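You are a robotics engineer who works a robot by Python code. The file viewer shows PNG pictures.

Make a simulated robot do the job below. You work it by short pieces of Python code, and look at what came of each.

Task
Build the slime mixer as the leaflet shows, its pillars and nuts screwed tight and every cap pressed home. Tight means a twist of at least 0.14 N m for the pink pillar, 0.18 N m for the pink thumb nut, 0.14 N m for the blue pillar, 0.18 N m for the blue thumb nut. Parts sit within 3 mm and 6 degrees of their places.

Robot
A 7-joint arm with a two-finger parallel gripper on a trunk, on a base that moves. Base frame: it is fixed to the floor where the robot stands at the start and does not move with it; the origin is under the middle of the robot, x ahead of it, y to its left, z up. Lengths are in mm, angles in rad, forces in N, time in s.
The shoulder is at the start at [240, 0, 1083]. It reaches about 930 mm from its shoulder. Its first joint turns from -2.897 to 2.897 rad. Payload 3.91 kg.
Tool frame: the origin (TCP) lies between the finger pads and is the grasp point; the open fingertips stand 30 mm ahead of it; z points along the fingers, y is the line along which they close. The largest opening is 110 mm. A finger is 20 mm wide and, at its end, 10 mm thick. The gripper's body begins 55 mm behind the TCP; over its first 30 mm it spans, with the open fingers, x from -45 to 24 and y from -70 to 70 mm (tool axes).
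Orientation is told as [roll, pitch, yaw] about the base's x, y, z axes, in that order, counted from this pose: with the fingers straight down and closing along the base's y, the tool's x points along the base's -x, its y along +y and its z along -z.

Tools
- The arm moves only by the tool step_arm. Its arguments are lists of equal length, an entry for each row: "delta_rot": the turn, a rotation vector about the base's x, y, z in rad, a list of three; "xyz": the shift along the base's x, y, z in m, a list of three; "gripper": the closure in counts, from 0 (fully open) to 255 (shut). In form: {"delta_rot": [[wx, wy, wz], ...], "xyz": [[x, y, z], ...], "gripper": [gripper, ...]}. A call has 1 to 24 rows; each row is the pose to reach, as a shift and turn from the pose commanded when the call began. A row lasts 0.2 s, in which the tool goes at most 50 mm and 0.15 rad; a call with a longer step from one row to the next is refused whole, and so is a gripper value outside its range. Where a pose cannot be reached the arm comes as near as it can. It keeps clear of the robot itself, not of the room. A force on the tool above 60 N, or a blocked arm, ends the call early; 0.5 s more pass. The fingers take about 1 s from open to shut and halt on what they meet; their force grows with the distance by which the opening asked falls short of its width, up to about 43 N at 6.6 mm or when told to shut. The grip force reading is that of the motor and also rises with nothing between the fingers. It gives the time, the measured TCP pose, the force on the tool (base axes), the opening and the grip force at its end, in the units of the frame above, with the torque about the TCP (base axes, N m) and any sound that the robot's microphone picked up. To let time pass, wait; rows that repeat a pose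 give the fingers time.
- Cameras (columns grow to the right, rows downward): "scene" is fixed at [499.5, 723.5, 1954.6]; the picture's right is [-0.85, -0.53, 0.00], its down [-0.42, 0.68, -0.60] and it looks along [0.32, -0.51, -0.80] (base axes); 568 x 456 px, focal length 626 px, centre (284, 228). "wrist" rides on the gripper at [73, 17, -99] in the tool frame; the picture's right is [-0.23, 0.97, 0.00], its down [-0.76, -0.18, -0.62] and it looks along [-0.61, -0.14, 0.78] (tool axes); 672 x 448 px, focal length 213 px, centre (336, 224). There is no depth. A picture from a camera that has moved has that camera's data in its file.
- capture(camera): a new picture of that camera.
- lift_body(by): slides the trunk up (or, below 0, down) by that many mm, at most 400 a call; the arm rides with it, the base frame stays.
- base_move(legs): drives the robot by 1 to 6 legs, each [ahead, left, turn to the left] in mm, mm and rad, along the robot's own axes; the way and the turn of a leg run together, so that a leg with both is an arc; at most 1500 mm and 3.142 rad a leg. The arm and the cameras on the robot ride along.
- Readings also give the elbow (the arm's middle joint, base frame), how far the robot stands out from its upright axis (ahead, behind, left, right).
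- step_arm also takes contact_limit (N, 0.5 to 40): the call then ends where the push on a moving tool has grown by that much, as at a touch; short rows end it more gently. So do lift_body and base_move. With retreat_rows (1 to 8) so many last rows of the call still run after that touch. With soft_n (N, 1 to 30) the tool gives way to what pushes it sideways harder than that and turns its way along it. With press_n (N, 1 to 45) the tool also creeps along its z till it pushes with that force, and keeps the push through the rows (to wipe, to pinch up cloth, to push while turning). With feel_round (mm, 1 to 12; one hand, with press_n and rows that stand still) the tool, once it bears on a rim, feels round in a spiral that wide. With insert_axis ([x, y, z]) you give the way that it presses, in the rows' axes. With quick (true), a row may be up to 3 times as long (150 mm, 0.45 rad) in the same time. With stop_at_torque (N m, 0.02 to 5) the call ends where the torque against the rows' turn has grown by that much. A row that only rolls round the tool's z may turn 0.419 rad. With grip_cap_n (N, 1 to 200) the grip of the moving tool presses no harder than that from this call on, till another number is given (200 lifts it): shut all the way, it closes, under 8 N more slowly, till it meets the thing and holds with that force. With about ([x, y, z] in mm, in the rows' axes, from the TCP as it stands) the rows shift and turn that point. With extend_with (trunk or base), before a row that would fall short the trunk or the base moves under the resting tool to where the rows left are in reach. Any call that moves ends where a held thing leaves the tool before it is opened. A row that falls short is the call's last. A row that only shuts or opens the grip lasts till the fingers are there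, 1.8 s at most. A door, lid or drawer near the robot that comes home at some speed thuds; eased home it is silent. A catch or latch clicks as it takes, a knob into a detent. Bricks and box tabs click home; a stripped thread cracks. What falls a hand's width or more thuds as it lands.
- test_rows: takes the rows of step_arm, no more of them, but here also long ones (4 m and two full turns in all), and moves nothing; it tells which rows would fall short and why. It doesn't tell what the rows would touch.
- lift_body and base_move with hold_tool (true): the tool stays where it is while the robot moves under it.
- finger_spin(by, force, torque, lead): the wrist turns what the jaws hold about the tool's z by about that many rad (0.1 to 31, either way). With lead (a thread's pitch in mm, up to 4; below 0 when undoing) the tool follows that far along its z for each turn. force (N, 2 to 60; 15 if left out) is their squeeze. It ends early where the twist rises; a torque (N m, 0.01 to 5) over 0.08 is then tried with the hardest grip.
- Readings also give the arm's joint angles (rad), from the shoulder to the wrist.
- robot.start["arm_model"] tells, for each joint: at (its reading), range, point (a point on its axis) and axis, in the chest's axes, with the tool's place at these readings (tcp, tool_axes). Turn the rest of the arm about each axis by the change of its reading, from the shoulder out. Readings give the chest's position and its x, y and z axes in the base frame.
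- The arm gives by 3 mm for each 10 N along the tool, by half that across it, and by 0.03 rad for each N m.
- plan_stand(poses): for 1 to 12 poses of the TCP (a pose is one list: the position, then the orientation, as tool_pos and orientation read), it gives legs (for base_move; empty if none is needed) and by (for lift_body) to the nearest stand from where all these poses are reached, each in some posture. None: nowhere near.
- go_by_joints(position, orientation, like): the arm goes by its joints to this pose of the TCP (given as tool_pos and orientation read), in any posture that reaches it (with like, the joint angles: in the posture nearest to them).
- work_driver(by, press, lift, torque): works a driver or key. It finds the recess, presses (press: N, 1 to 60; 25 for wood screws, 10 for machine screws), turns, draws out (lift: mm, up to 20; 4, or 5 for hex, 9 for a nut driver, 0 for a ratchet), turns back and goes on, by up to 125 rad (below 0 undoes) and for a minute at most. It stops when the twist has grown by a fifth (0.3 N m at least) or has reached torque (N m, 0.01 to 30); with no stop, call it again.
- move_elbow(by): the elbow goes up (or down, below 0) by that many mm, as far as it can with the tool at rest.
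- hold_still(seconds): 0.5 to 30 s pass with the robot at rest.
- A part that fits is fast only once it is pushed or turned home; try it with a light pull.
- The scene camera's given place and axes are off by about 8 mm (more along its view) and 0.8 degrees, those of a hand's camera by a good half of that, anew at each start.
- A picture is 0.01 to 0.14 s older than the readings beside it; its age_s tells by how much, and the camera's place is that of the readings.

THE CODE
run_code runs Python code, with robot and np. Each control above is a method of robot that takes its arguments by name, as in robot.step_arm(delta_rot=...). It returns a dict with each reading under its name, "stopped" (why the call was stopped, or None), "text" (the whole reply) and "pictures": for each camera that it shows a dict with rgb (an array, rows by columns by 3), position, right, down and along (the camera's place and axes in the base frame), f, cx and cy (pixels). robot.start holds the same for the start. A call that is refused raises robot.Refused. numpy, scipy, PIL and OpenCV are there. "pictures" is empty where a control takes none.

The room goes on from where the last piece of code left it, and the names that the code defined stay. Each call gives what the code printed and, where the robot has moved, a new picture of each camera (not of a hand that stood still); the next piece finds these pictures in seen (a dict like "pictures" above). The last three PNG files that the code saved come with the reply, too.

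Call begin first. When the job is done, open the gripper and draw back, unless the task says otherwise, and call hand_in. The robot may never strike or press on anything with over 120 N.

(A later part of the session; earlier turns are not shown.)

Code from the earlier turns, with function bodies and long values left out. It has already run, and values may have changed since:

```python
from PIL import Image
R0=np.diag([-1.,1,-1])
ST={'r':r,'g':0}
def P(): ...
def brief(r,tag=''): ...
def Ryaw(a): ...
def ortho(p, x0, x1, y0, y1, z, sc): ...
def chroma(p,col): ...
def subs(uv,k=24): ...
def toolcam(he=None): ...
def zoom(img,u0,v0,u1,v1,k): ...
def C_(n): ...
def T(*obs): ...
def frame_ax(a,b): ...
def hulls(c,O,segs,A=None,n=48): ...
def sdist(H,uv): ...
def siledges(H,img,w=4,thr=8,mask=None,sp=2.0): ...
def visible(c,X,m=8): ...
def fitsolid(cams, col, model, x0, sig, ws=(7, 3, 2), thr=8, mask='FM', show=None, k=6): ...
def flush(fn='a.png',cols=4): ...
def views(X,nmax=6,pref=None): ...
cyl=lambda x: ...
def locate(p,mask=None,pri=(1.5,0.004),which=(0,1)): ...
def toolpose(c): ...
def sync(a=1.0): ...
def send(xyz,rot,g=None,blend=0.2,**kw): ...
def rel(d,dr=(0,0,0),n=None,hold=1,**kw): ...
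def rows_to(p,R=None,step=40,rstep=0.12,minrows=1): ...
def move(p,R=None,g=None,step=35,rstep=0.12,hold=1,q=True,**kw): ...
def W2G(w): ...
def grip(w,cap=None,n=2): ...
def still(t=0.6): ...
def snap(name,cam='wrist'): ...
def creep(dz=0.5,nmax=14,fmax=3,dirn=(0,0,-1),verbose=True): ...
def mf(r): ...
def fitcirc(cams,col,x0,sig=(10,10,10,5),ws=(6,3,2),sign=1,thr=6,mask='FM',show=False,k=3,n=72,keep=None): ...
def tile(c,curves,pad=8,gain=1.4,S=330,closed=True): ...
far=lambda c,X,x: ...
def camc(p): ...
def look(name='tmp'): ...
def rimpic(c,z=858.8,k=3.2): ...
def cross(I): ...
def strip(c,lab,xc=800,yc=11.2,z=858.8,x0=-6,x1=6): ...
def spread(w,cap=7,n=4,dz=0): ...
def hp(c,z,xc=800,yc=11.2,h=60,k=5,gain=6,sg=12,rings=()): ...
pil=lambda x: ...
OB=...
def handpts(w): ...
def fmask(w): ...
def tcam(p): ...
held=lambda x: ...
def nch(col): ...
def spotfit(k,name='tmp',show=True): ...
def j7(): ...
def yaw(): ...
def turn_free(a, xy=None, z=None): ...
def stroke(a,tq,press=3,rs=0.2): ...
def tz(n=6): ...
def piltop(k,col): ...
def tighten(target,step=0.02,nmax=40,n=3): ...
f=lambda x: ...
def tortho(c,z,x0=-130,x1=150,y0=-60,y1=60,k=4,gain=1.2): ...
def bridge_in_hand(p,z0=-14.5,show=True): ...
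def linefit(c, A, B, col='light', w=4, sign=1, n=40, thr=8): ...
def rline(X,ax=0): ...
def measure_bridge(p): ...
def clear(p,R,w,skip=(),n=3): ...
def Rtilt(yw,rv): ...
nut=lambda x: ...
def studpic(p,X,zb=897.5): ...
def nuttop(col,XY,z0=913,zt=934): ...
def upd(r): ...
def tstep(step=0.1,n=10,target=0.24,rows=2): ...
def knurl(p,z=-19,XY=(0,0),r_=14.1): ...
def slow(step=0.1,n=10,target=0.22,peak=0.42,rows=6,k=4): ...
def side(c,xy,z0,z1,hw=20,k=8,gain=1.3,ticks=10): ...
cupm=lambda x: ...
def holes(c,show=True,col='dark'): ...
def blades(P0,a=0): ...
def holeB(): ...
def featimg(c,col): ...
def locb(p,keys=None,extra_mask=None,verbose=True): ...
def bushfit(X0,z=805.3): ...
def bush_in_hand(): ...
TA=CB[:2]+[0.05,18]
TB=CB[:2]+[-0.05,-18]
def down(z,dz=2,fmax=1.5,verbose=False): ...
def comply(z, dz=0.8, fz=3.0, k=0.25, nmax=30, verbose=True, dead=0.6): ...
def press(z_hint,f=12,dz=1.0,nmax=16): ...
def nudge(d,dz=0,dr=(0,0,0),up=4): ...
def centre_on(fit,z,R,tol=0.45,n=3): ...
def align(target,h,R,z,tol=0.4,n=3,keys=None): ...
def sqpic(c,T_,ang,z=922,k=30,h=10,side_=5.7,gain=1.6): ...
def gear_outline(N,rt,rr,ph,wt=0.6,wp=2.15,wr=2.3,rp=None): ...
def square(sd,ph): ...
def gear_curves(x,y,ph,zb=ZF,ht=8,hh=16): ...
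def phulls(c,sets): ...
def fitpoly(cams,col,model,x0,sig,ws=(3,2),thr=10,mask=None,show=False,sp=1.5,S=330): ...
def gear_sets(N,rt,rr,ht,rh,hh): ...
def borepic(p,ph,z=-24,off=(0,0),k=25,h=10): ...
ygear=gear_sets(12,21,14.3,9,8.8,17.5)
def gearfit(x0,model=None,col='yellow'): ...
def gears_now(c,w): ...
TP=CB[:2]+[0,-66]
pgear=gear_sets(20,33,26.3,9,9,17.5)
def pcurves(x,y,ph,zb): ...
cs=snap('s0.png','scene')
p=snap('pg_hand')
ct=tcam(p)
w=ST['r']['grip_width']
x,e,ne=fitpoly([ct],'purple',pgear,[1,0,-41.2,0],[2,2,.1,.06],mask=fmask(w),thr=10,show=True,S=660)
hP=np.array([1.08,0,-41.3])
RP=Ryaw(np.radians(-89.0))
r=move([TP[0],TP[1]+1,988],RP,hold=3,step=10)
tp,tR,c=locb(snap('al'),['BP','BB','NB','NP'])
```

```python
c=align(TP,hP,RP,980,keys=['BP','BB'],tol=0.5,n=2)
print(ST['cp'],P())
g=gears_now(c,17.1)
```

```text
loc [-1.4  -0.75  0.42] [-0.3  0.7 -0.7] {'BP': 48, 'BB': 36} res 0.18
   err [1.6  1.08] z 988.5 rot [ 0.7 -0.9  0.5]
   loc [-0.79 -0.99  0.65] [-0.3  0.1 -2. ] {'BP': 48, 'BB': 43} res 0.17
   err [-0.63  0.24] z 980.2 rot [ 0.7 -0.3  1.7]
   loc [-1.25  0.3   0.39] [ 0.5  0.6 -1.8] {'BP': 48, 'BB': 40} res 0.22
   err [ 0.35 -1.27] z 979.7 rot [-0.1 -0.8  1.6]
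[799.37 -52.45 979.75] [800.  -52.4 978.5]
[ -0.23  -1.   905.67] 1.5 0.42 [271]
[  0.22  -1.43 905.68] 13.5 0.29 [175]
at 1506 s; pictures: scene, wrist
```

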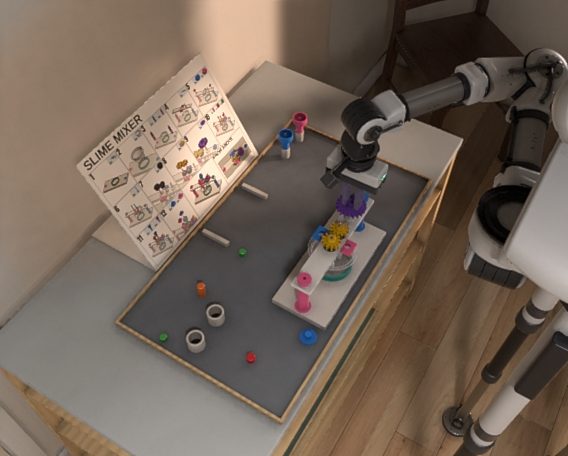

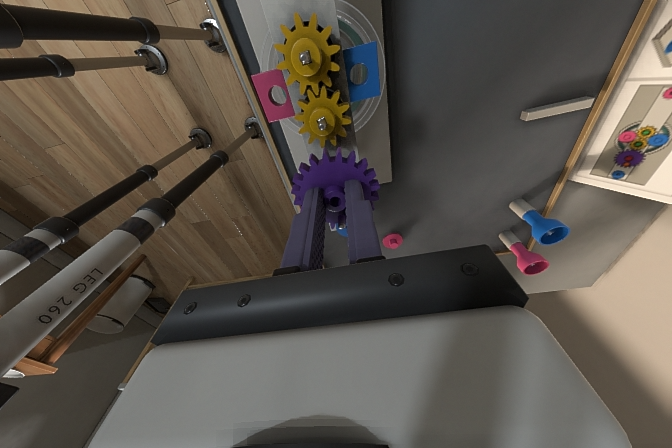

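```python
r=rel([0.2,-1.3,-1.5],hold=3,blend=0)
tp,tR,c=locb(snap('al'),['BP','BB']); print(np.array(TP)-(tp+tR@R0@hP)[:2],tp)
F=comply(968,dz=0.8,fz=2.5,nmax=18)
```

```text
loc [-0.14 -0.89  0.38] [-0.3 -0.2 -1.3] {'BP': 48, 'BB': 39} res 0.19
[0.25 0.95] [799.43 -54.64 978.63]
  cp [799.57 -53.75 977.45] rd [800.5, -53.8, 976.0] F [-0.07 -0.06 -0.06] T [-0.01, 0.04, 0.01]
  cp [799.57 -53.75 976.65] rd [800.5, -53.8, 976.0] F [ 0.03 -0.12 -0.37] T [-0.02, -0.02, -0.01]
  cp [799.57 -53.75 975.85] rd [801.1, -52.8, 975.4] F [-0.39 -0.13 -0.91] T [0.0, -0.02, -0.02]
  cp [799.57 -53.75 975.05] rd [801.2, -52.6, 975.2] F [-0.26 -0.17 -0.32] T [-0.02, 0.03, 0.01]
  cp [799.57 -53.75 974.25] rd [800.6, -54.1, 975.4] F [-1.23 -0.29  1.21] T [-0.01, 0.02, -0.01]
  cp [799.26 -53.82 973.45] rd [800.9, -54.6, 974.3] F [-2.1   1.39  0.41] T [0.04, 0.07, -0.01]
  cp [798.73 -53.48 972.65] rd [800.8, -52.8, 973.7] F [-0.95  0.78  0.14] T [0.03, -0.01, 0.02]
  cp [798.5  -53.28 971.85] rd [800.8, -52.9, 971.5] F [-0.11  0.1  -0.18] T [-0.01, -0.03, 0.0]
  cp [798.5  -53.28 971.05] rd [800.8, -52.9, 971.5] F [-0.33 -0.08 -0.36] T [0.02, 0.02, 0.03]
  cp [798.5  -53.28 970.25] rd [802.1, -52.5, 970.2] F [-0.39  0.18 -0.5 ] T [-0.01, -0.01, -0.03]
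  cp [798.5  -53.28 969.45] rd [800.7, -53.8, 968.6] F [0.06 0.18 0.13] T [-0.01, 0.0, -0.02]
  cp [798.5  -53.28 968.65] rd [801.0, -53.4, 967.9] F [ 0.35 -0.32 -0.35] T [-0.04, 0.0, 0.03]
  cp [798.5  -53.28 968.  ] rd [800.1, -53.0, 967.3] F [ 0.17 -0.35 -0.39] T [-0.03, 0.01, -0.02]
at 1518 s; pictures: scene, wrist
```

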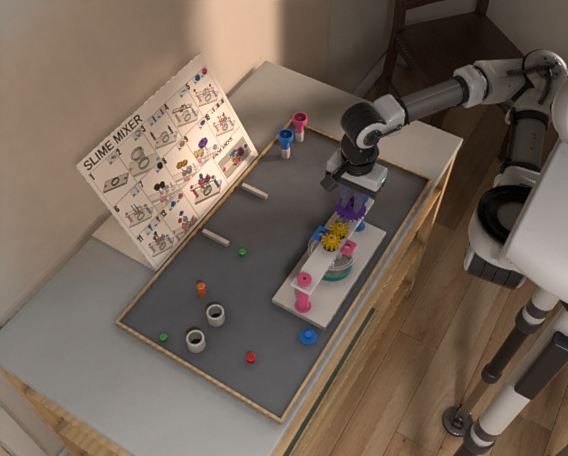

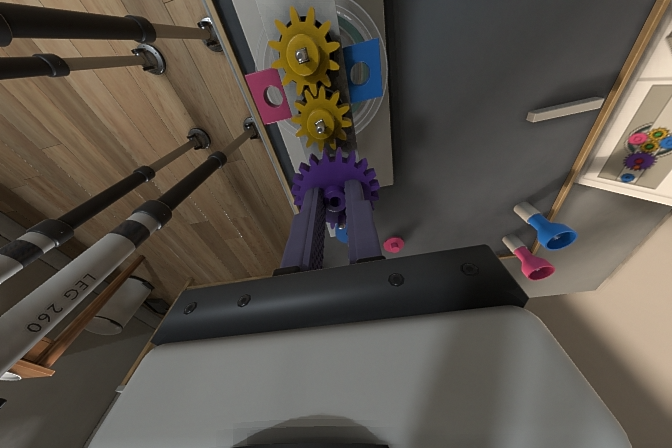

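```python
F=comply(957.5,dz=1.5,fz=2.5,nmax=12)
p=snap('pm'); tp,tR,c=locb(p,['BP','BB']); print(tp)
g=gears_now(c,17.1)
ct=tcam(p); x,e,ne=fitpoly([ct],'purple',pgear,[1,0,-41.2,0],[2,2,.1,.06],mask=fmask(17.1),thr=10); print(x,np.degrees(x[3]),e,ne, np.degrees(yaw()))
Image.fromarray(np.clip(ortho(c,750,850,-100,50,914.7,8)*1.3,0,255).astype(np.uint8)).save('a.png')
```

```text
cp [798.5  -53.28 966.5 ] rd [801.2, -53.1, 967.0] F [ 0.06 -0.14 -0.26] T [-0.03, 0.04, -0.01]
  cp [798.5  -53.28 965.  ] rd [800.7, -52.8, 964.5] F [-0.03  0.21 -0.52] T [-0.03, -0.03, 0.03]
  cp [798.5  -53.28 963.5 ] rd [801.1, -52.2, 963.7] F [ 0.21  0.07 -0.28] T [-0.01, -0.04, 0.01]
  cp [798.5  -53.28 962.  ] rd [800.1, -52.3, 961.9] F [ 0.48  0.2  -0.22] T [-0.01, 0.0, -0.01]
  cp [798.5  -53.28 960.5 ] rd [800.9, -52.8, 961.0] F [ 0.13 -0.16 -0.35] T [-0.05, 0.0, 0.02]
  cp [798.5  -53.28 959.  ] rd [801.0, -52.9, 960.4] F [-0.25 -0.08 -0.13] T [0.0, 0.04, 0.0]
  cp [798.5  -53.28 957.5 ] rd [801.2, -54.1, 958.5] F [-0.11 -0.1  -0.39] T [0.0, -0.02, -0.02]
   loc [ 1.16 -0.96  1.09] [ 0.2 -1.1 -2.2] {'BP': 48, 'BB': 44} res 0.27
[799.65 -54.24 958.59]
[ -0.23  -0.91 905.66] 1.1 0.38 [292]
[  0.19  -1.48 905.68] 13.6 0.27 [183]
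[  0.99  -0.14 -41.33  -0.  ] -0.20635723344443804 0.41 [150] -88.98461913619103
at 1524 s; pictures: scene, wrist, a.png
```

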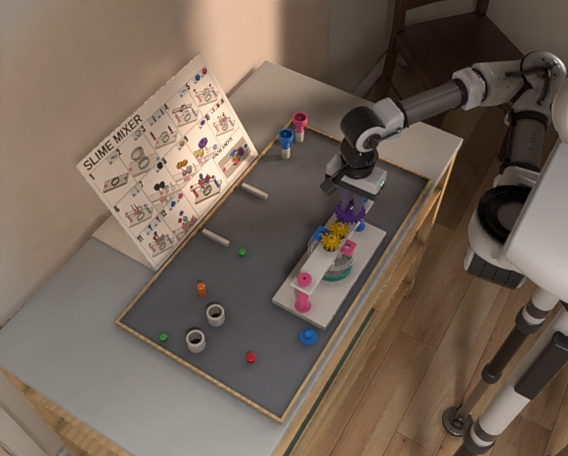

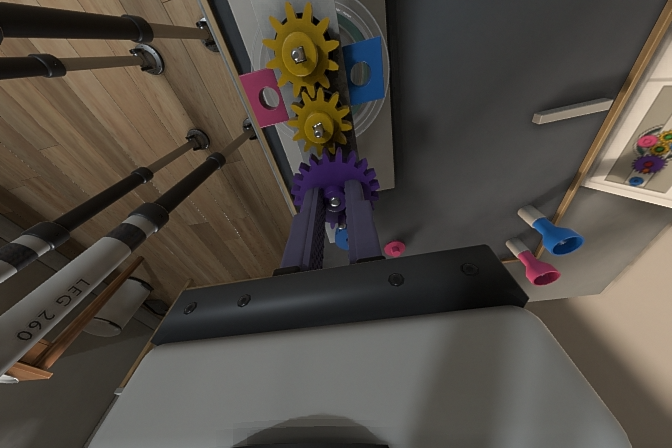

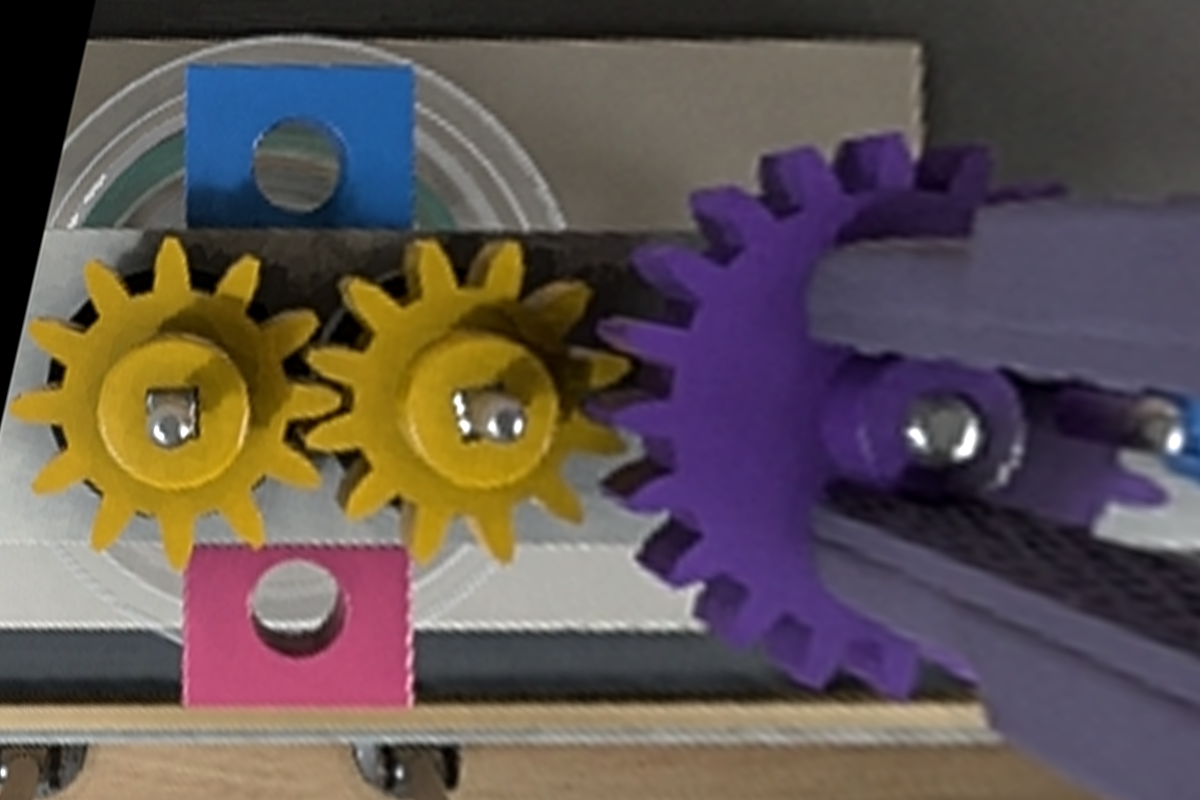

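```python
F=comply(942,dz=1.0,fz=3.0,nmax=20)
p=snap('pm'); tp,tR,c=locb(p,['BP','BB']); print(tp)
g=gears_now(c,17.1)
ct=tcam(p); x,e,ne=fitpoly([ct],'purple',pgear,[1,0,-41.2,0],[2,2,.1,.06],mask=fmask(17.1),thr=10); print(x,np.degrees(x[3]),e,ne, np.degrees(yaw()))
Image.fromarray(np.clip(ortho(c,750,850,-100,50,914.7,8)*1.3,0,255).astype(np.uint8)).save('a.png')
```

```text
cp [798.5  -53.28 956.5 ] rd [801.2, -53.5, 957.1] F [-0.11  0.03 -0.15] T [-0.01, -0.01, 0.0]
  cp [798.5  -53.28 955.5 ] rd [800.7, -52.8, 955.6] F [0.18 0.23 0.13] T [0.01, 0.04, -0.02]
  cp [798.5  -53.28 954.5 ] rd [800.4, -53.4, 954.3] F [ 0.49 -0.71  0.  ] T [0.0, 0.0, 0.01]
  cp [798.62 -53.46 953.5 ] rd [799.4, -52.9, 953.5] F [ 0.65  0.11 -0.28] T [0.0, -0.04, 0.01]
  cp [798.78 -53.43 952.5 ] rd [800.1, -52.9, 952.5] F [ 0.71 -0.05 -0.58] T [-0.02, -0.03, 0.0]
  cp [798.96 -53.44 951.5 ] rd [800.0, -53.4, 951.1] F [ 0.22 -0.04 -0.28] T [-0.01, -0.03, -0.02]
  cp [798.96 -53.44 950.5 ] rd [799.6, -52.1, 950.3] F [ 0.26  0.2  -0.3 ] T [0.0, -0.01, -0.01]
  cp [798.96 -53.44 949.5 ] rd [800.3, -52.8, 948.1] F [-0.12 -0.23 -0.56] T [-0.01, 0.01, -0.01]
  cp [798.96 -53.44 948.5 ] rd [800.3, -52.8, 948.1] F [-0.21 -0.26 -0.09] T [0.01, -0.01, -0.01]
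  cp [798.96 -53.44 947.5 ] rd [800.0, -52.5, 946.5] F [-0.16  0.4   2.16] T [0.02, 0.03, -0.05]
  cp [798.96 -53.44 946.5 ] rd [800.0, -52.5, 946.5] F [ 0.24 -0.07  5.69] T [-0.01, 0.01, 0.0]
   loc [ 0.07 -0.72  1.4 ] [ 0.6 -0.2 -1.7] {'BP': 48, 'BB': 43} res 0.29
[799.03 -54.17 947.9 ]
[ -0.19  -0.94 905.65] 0.8 0.37 [266]
[  0.09  -0.8  905.67] 13.5 0.27 [199]
[  1.08  -0.1  -41.34  -0.  ] -0.22313611273049136 0.41 [147] -88.98461913619103
at 1534 s; pictures: scene, wrist, a.png
```

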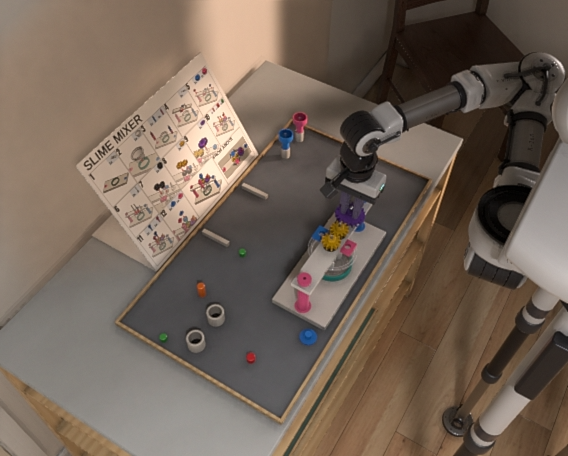

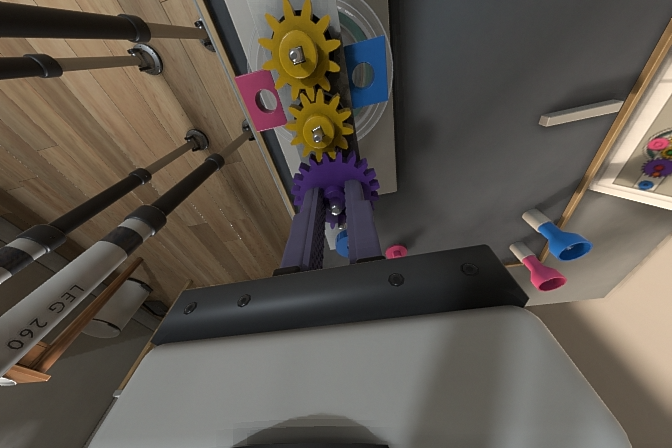

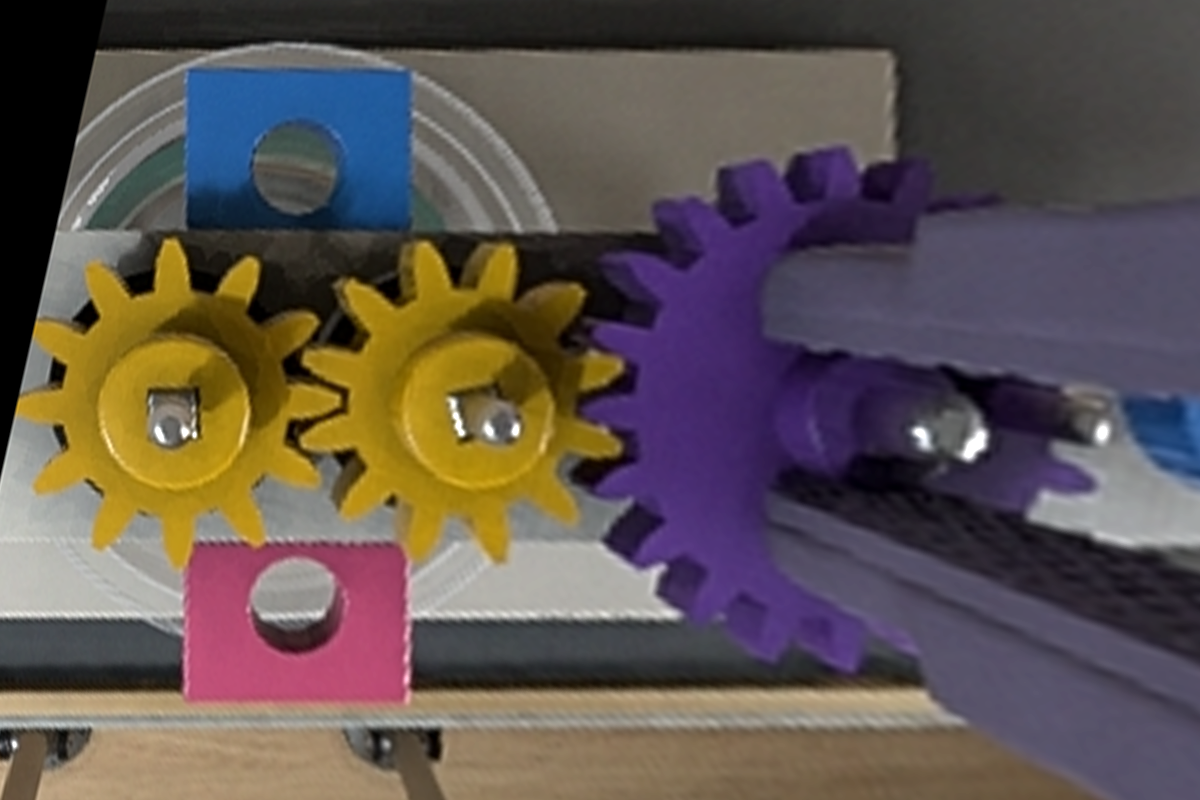

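```python
r=rel([0,0,1.6],hold=3,blend=0); print(mf(r))
for i in range(3):
    r=rel([0,0,0],[0,0,np.radians(2.8)],n=2,hold=3,blend=0); print(mf(r),r['torque'],r['orientation'])
p=snap('pm'); tp,tR,c=locb(p,['BP','BB']); print(tp)
def gears_ph(c,w,phs):
    out=[]
    for T_,ph in zip((TA,TB),phs):
        x,e,ne=fitpoly([c],'yellow',ygear,[*T_,905.7,np.radians(ph)],[1,1,.05,.06],mask=fmask(w),thr=20); out.append(x); print(x[:3]-[*T_,0],np.degrees(x[3]).round(1),e,ne)
    return out
g=gears_ph(c,17.1,(12,2))
ct=tcam(p); x,e,ne=fitpoly([ct],'purple',pgear,[1,0,-41.2,0],[2,2,.1,.06],mask=fmask(17.1),thr=10); print(x,np.degrees(x[3]),e,ne, np.degrees(yaw()))
Image.fromarray(np.clip(ortho(c,750,850,-100,50,914.7,8)*1.3,0,255).astype(np.uint8)).save('a.png')
```

```text
[-0.23  0.16  2.8 ]
[-0.33  0.95  0.06] [-0.01, -0.02, 0.01] [-0.001, 0.0, -1.507]
[-0.13 -0.01  0.  ] [0.01, 0.02, 0.02] [0.0, -0.001, -1.461]
[0.14 0.32 0.11] [-0.03, 0.03, -0.01] [0.0, 0.001, -1.412]
   loc [ 0.91 -0.72  0.12] [-0.1 -1.1 -4. ] {'BP': 48, 'BB': 37} res 0.29
[799.87 -54.16 948.22]
[ -0.21  -0.59 905.7 ] 12.9 0.42 [14]
[  0.05  -0.59 905.69] 4.5 0.46 [116]
[  0.84   0.31 -41.34   0.  ] 0.005440722086138377 0.46 [136] -80.58461913619097
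at 1539 s; pictures: scene, wrist, a.png
```

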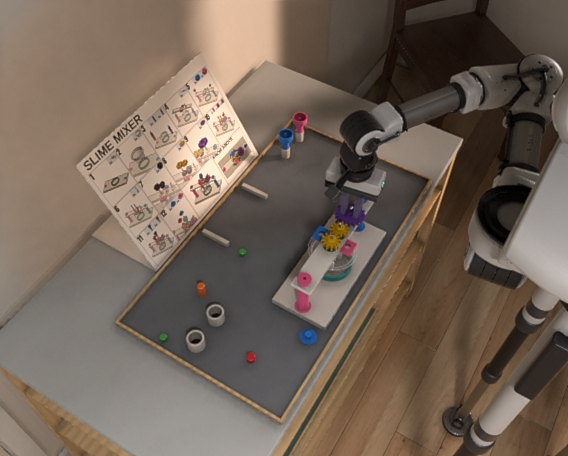

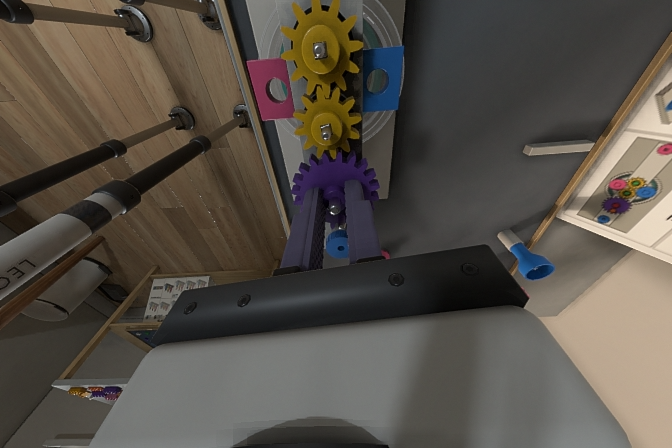

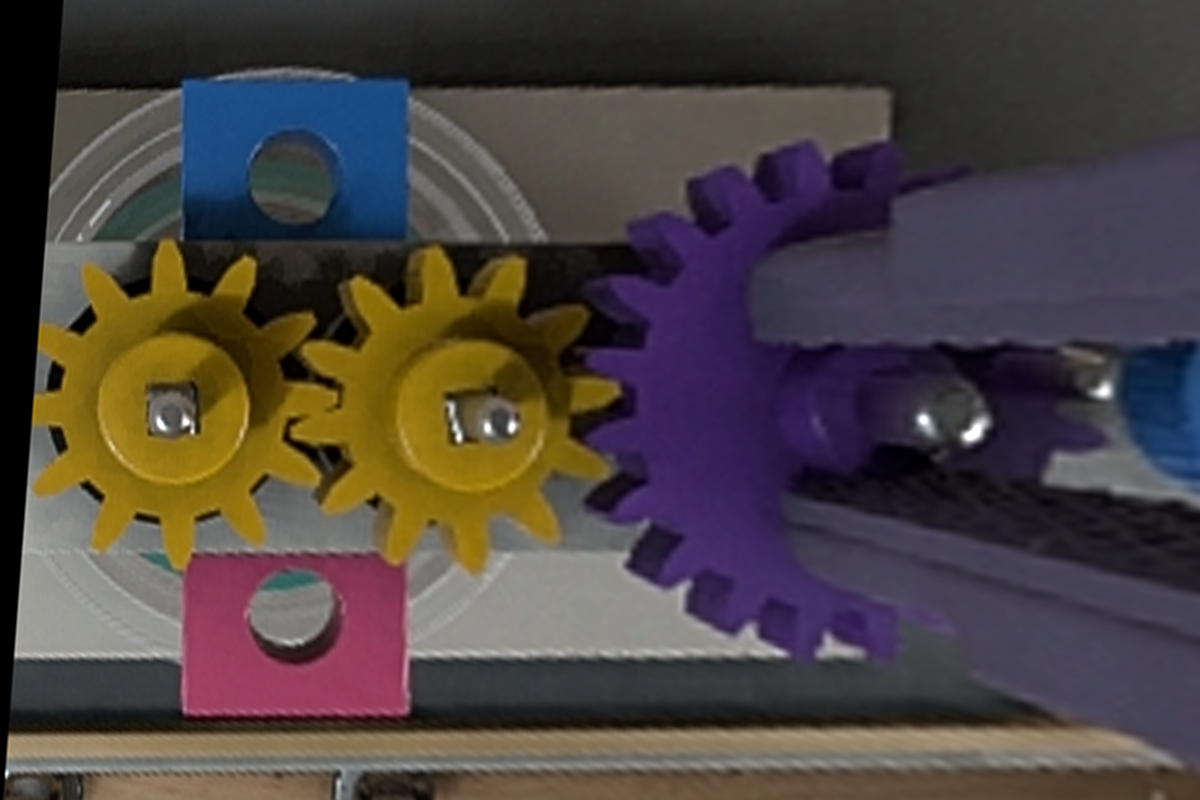

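```python
g=gears_ph(c,17.1,(3,4))
for i in range(2):
    r=rel([0,0,0],[0,0,np.radians(3.5)],n=2,hold=3,blend=0); print(mf(r),r['torque'],r['orientation'])
tp,tR,c=locb(snap('pm'),['BP','BB']); g=gears_ph(c,17.1,(14,-7))
for i in range(2):
    r=rel([0,0,0],[0,0,np.radians(-3.7)],n=2,hold=3,blend=0); print(mf(r),r['torque'],r['orientation'])
p=snap('pm'); tp,tR,c=locb(p,['BP','BB']); g=gears_ph(c,17.1,(14,0))
ct=tcam(p); x,e,ne=fitpoly([ct],'purple',pgear,[1,0,-41.2,0],[2,2,.1,.06],mask=fmask(17.1),thr=10); print(x,np.degrees(x[3]),e,ne, np.degrees(yaw()))
Image.fromarray(np.clip(ortho(c,750,850,-100,50,914.7,8)*1.3,0,255).astype(np.uint8)).save('a.png')
```

```text
[ -0.28  -0.82 905.65] 2.0 0.41 [309]
[ -0.87   0.01 905.67] 7.4 0.28 [192]
[-0.35  0.   -0.04] [0.0, 0.0, -0.02] [-0.002, -0.001, -1.35]
[-2.25 -1.04 -0.07] [-0.02, 0.05, -0.01] [-0.004, 0.0, -1.288]
   loc [ 1.   -0.47 -0.17] [-0.2 -0.8 -0.8] {'BP': 48, 'BB': 34} res 0.22
[  0.44  -0.55 905.67] 7.5 0.34 [298]
[ -0.81  -0.45 905.68] -4.4 0.44 [141]
[-0.05 -0.14  0.22] [-0.01, 0.01, 0.01] [0.002, 0.003, -1.353]
[-0.22 -0.19 -0.3 ] [0.01, 0.0, 0.03] [0.003, 0.001, -1.414]
   loc [ 1.02 -0.61  0.44] [ 0.2 -0.8 -3.1] {'BP': 48, 'BB': 38} res 0.28
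[  0.67  -0.62 905.67] 7.4 0.38 [303]
[ -0.65   0.01 905.67] 0.4 0.29 [191]
[  1.02   0.16 -41.35   0.  ] 0.032841730409408035 0.4 [131] -80.98461913619097
at 1543 s; pictures: scene, wrist, a.png
```

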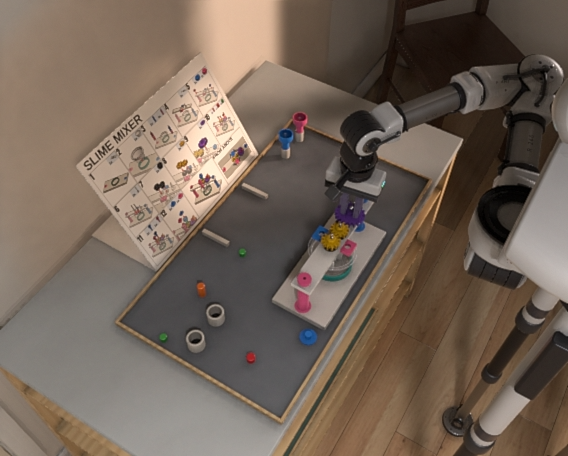

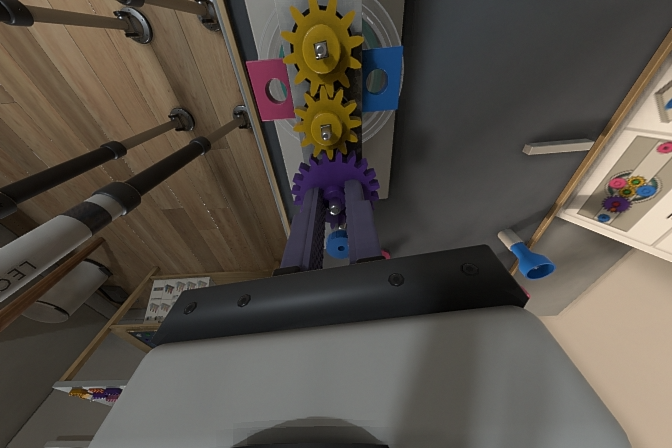

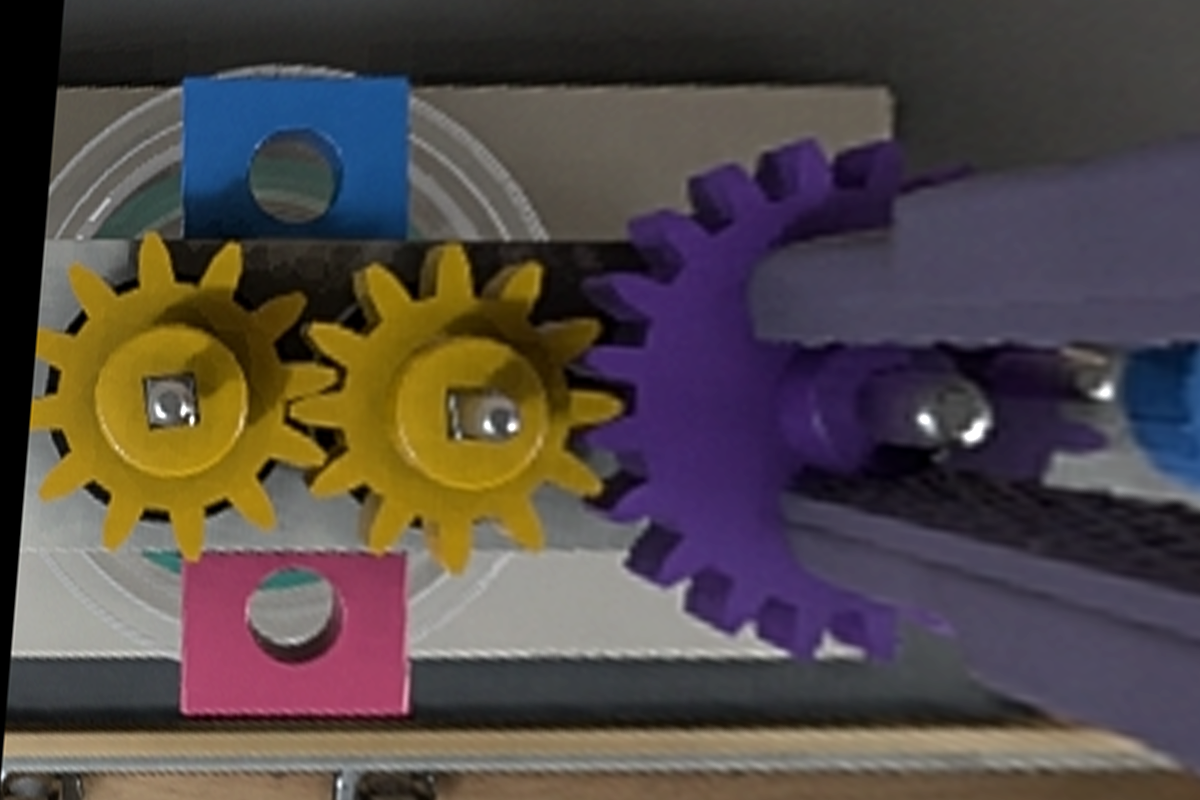

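```python
for i in range(3):
    r=rel([0,0,0],[0,0,np.radians(3.9)],n=2,hold=3,blend=0); print(mf(r),r['torque'],r['orientation'])
tp,tR,c=locb(snap('pm'),['BP','BB']); g=gears_ph(c,17.1,(14,-12))
for i in range(3):
    r=rel([0,0,0],[0,0,np.radians(-3.9)],n=2,hold=3,blend=0); print(mf(r),r['torque'],r['orientation'])
p=snap('pm'); tp,tR,c=locb(p,['BP','BB']); g=gears_ph(c,17.1,(14,0))
r=rel([0,0,-0.6],hold=2,blend=0); print(mf(r))
r=grip(26,n=3); brief(r)
r=rel([0,0,45],n=6,hold=2); brief(r)
r=grip(70,cap=200,n=1)
p=snap('pm'); tp,tR,c=locb(p,['BP','BB','NB']); g=gears_ph(c,70,(14,0))
x,e,ne=fitpoly([c],'purple',pgear,[*TP,905.7,np.radians(-81)],[2,2,.1,.06],mask=fmask(70),thr=10,show=True,S=660); print(x,np.degrees(x[3]),e,ne)
flush('b.png',1)
Image.fromarray(np.clip(ortho(c,750,850,-110,50,914.7,8)*1.3,0,255).astype(np.uint8)).save('a.png')
```

```text
[-0.04  0.32  0.2 ] [-0.01, 0.03, 0.02] [0.002, 0.002, -1.35]
[-0.16 -0.04  0.15] [-0.02, -0.01, -0.02] [0.0, 0.003, -1.276]
[-0.2  -0.23  0.33] [0.01, 0.0, -0.01] [0.0, 0.003, -1.212]
   loc [ 0.82 -0.73  0.09] [-0.2 -0.8 -1.7] {'BP': 46, 'BB': 36} res 0.22
[  1.2    0.08 905.65] 12.7 0.42 [290]
[ -1.17  -0.04 905.67] -9.9 0.31 [184]
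[-1.74  1.58  0.03] [0.03, 0.06, 0.03] [-0.001, 0.004, -1.276]
[-0.22  0.02 -0.44] [0.02, -0.02, 0.01] [0.0, -0.004, -1.346]
[-0.99  0.35 -0.29] [0.04, 0.05, 0.01] [0.0, -0.004, -1.416]
   loc [ 0.98 -0.71 -0.26] [-0.3 -0.8 -1.9] {'BP': 48, 'BB': 42} res 0.26
[  1.15  -0.04 905.65] 12.6 0.4 [309]
[ -0.23   0.61 905.67] -1.8 0.31 [196]
[-0.1   0.19  2.66]
 t 1551.6 p [800.6, -54.3, 947.1] o [0.0, -0.004, -1.416] F [-0.9, -0.2, -0.3] T [-0.02, -0.01, -0.01] w 25.9 ff 0.1 stop None
    mean force: [0.04, 0.03, 0.9] | joints allow a turn about the tool's z of: [1.222, -2.269]
 t 1553.3 p [800.5, -53.5, 991.8] o [0.0, -0.004, -1.416] F [0.7, 0.5, -0.1] T [0.02, 0.03, 0.01] w 25.9 ff 0.1 stop None
    mean force: [-0.43, 0.14, 0.53] | joints allow a turn about the tool's z of: [0.698, -2.269]
   loc [ 0.06 -1.01 -0.38] [ 1.7  0.1 -1. ] {'BP': 48, 'BB': 40, 'NB': 48} res 0.14
[  1.17  -0.14 905.68] 12.7 0.33 [272]
[ -0.24   0.47 905.68] -1.7 0.38 [196]
[800.1  -55.4  905.59  -1.42] -81.3147305620763 0.36 [221]
at 1555 s; pictures: scene, wrist, b.png, a.png
```

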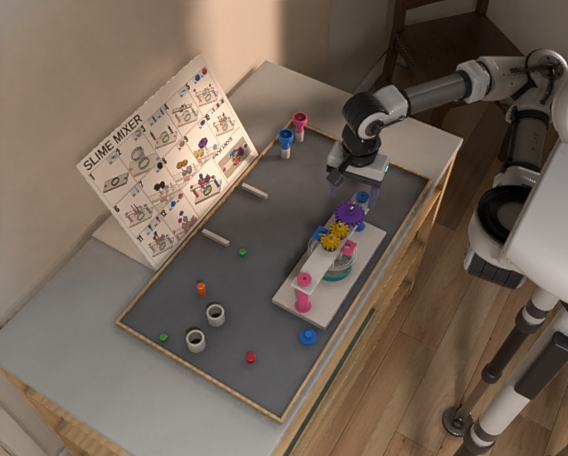

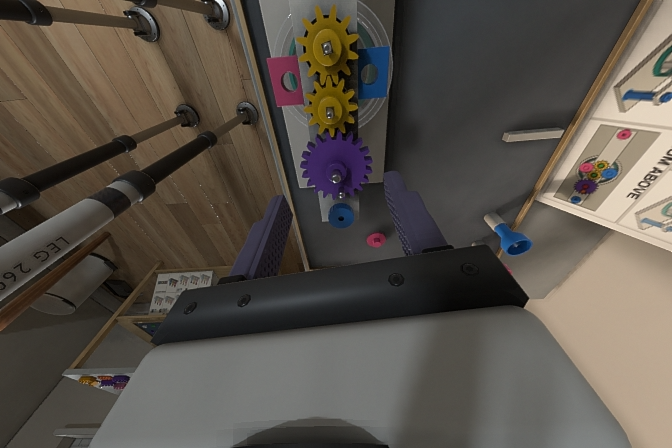

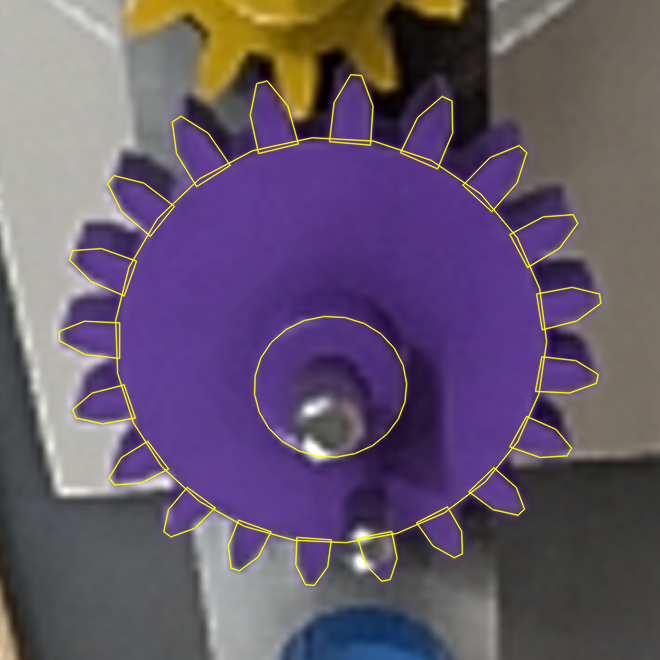

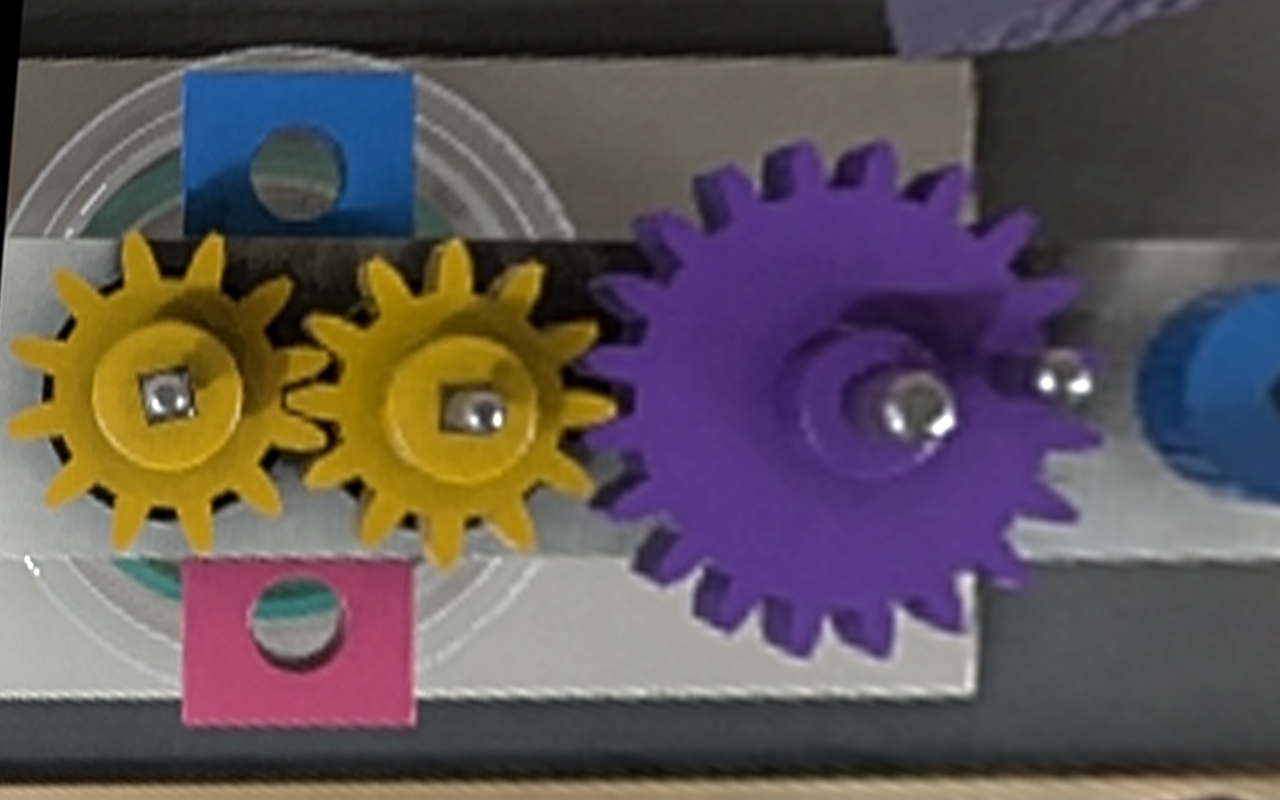

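```python
OB['purple']=(800.1,-55.4,33,915); OB['post']=(800.1,-55.4,9,936); OB['pin']=(803.1,-75.2,3,929)
OB['gA']=(799.8,29.2,21,915); OB['gB']=(799.7,-6.8,21,915); OB['hA']=(799.8,29.2,9,924); OB['hB']=(799.7,-6.8,9,924)
VW=[c]
r=rel([0,0,12]); r=turn_free(0-yaw(),z=1003)
for pos in ([770,-30,1000],[720,-30,985],[830,-40,990]):
    r=move(pos,Ryaw(0),hold=3); tp,tR,c=locb(snap('v'),['BP','BB','NB','NP']); VW.append(c); print(tp)
    if pos[0]==720: Image.fromarray(zoom(c['rgb'],0,0,672,448,2)).save('b.png')
c=VW[2]
Image.fromarray(np.hstack([side(c,xy,895,945,hw=18,k=9) for xy in (TA,TB,(800.1,-55.4),(803.1,-75.2))])).save('a.png')
```

```text
loc [ 0.44  0.33 -0.63] [-0.6 -0.1 -1.8] {'BP': 34, 'NP': 48} res 0.06
[770.78 -29.67 999.15]
   !! 1559.4 ['out of reach, approached as far as the arm can: row 2 (row 2: joint 4 at its end (1 is at the shoulder); short by 13.0 mm and 0.0 rad)']
  (off by [14.6  0.3  6. ] )
   loc [-0.88  0.65 -0.65] [ 1.7  1.7 -0.6] {'BB': 17, 'NP': 16} res 0.68
[722.04 -29.29 985.55]
  (off by [ 9.2 -1.6  3. ] )
Traceback (most recent call last):
  File "code138", line 6, in <module>
    r=move(pos,Ryaw(0),hold=3); tp,tR,c=locb(snap('v'),['BP','BB','NB','NP']); VW.append(c); print(tp)
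                                        ~~~~^^^^^^^^^^^^^^^^^^^^^^^^^^^^^^^^^
  File "code103", line 18, in locb
    x=least_squares(g,x).x
      ~~~~~~~~~~~~~^^^^^
  File "code103", line 17, in g
    e=f(x); return np.r_[np.sign(e)*np.sqrt(np.log1p(e*e))*0.5,x[:3]/1.2,x[3:]/3.5]
  File "code103", line 15, in f
    c,_=cc(x); return np.concatenate([cres(c,e,CB+FEAT[k][0][:3],FEAT[k][0][3])/0.35 for k,e in E.items()])
                      ~~~~~~~~~~~~~~^^^^^^^^^^^^^^^^^^^^^^^^^^^^^^^^^^^^^^^^^^^^^^^^^^^^^^^^^^^^^^^^^^^^^^^
ValueError: need at least one array to concatenate
at 1561 s; pictures: scene, wrist, b.png
```

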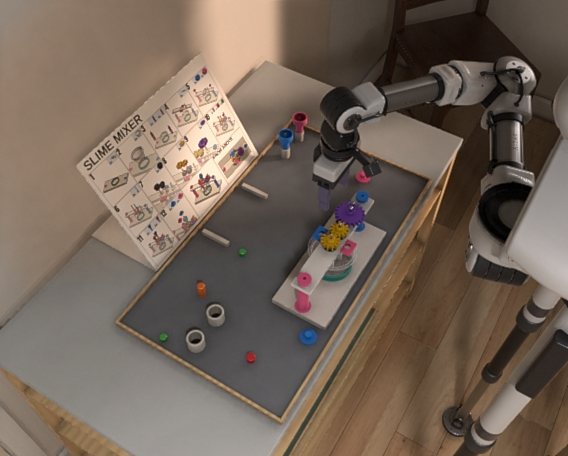

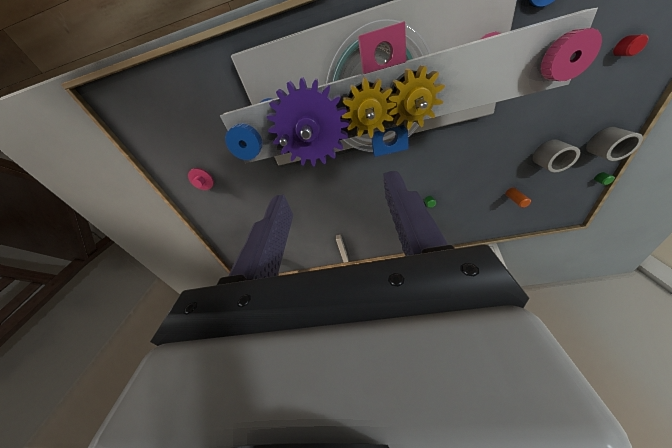

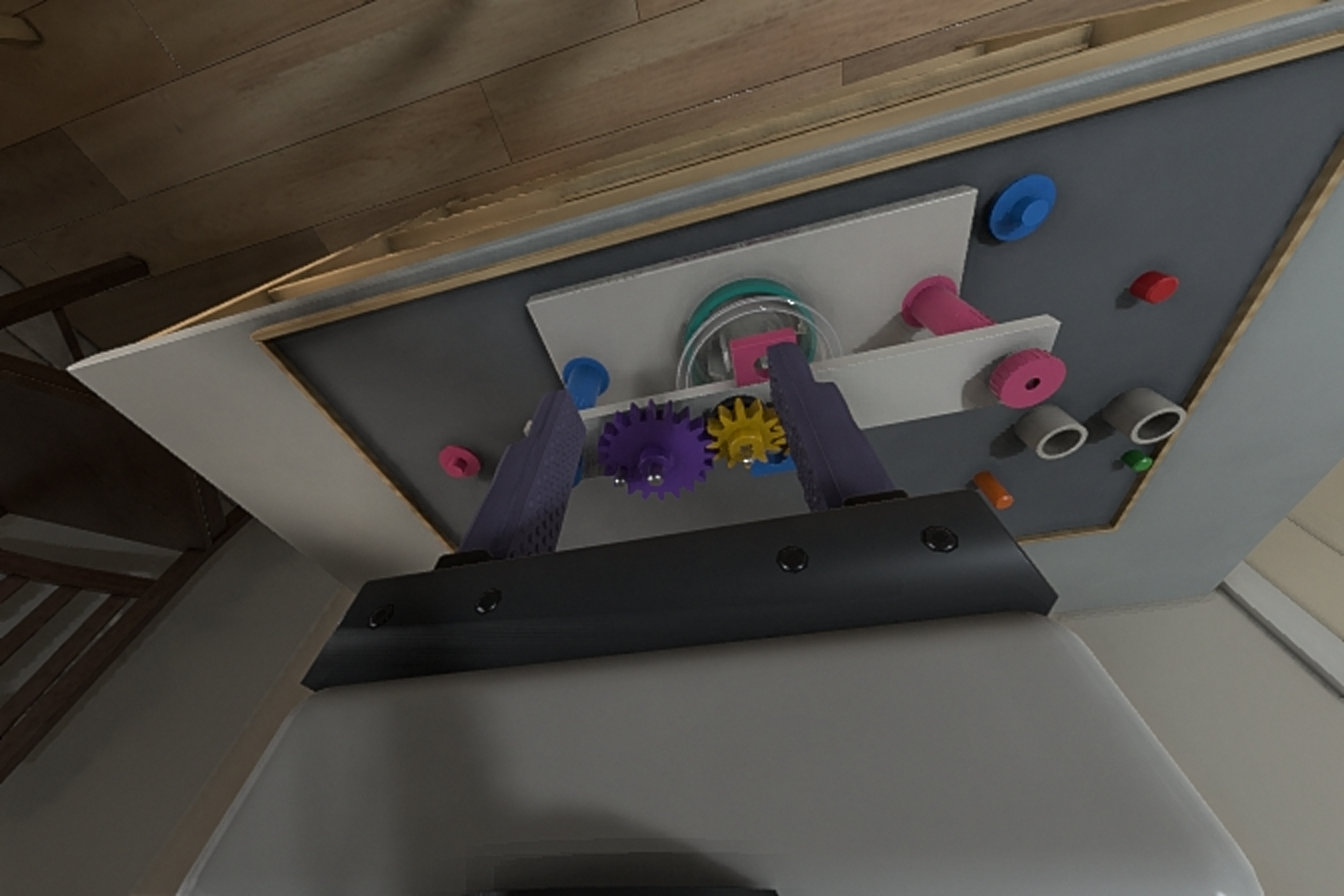

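```python
r=still(0.6); sync(); brief(r); print(ST['cp'])
VW=VW[:2]
tp,tR,c=locb(snap('v'),['BP','BB','NB','NP']); VW.append(c); print(tp)
for pos in ([800,-55,985],[775,-55,980]):
    r=move(pos,Ryaw(0),hold=3); brief(r); tp,tR,c=locb(snap('v'),['BP','BB','NB','NP']); VW.append(c); print(tp)
Image.fromarray(np.vstack([np.hstack([side(c,xy,905,945,hw=18,k=9) for xy in (TA,TB,(800.1,-55.4),(803.1,-75.2))]) for c in VW[1:]])).save('a.png')
```

```text
t 1561.5 p [839.1, -41.5, 993.0] o [0.003, 0.0, -0.002] F [0.4, -1.0, -0.5] T [0.0, -0.04, 0.02] w 70.2 ff 0.0 stop None
    mean force: [0.21, 0.09, -0.01]
[839.1 -41.5 993. ]
   loc [-0.35 -0.05  0.31] [-2.2  0.2 -1.2] {'BP': 48, 'BB': 31, 'NB': 43, 'NP': 48} res 0.15
[838.75 -41.55 993.31]
 t 1562.6 p [800.8, -55.1, 985.2] o [0.001, 0.007, -0.001] F [-0.8, 0.2, -0.9] T [0.0, 0.03, -0.03] w 70.2 ff 0.1 stop None
    mean force: [-0.23, -0.22, -0.11] | joints allow a turn about the tool's z of: [1.396, -0.873]
   loc [0.16 1.02 1.27] [-2.9  0.  -3.2] {'BP': 40, 'NB': 45, 'NP': 48} res 0.16
[800.32 -54.   986.31]
 t 1563.5 p [775.2, -53.5, 980.6] o [0.0, 0.007, -0.001] F [-0.3, -0.5, 0.0] T [0.02, 0.03, 0.0] w 70.2 ff 0.1 stop None
    mean force: [-0.39, -0.24, 0.02] | joints allow a turn about the tool's z of: [1.396, -0.873]
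   loc [0.94 0.45 0.04] [-0.6 -0.4 -0.1] {'BP': 40, 'NP': 48} res 0.07
[775.98 -54.25 980.16]
at 1564 s; pictures: scene, wrist, a.png
```

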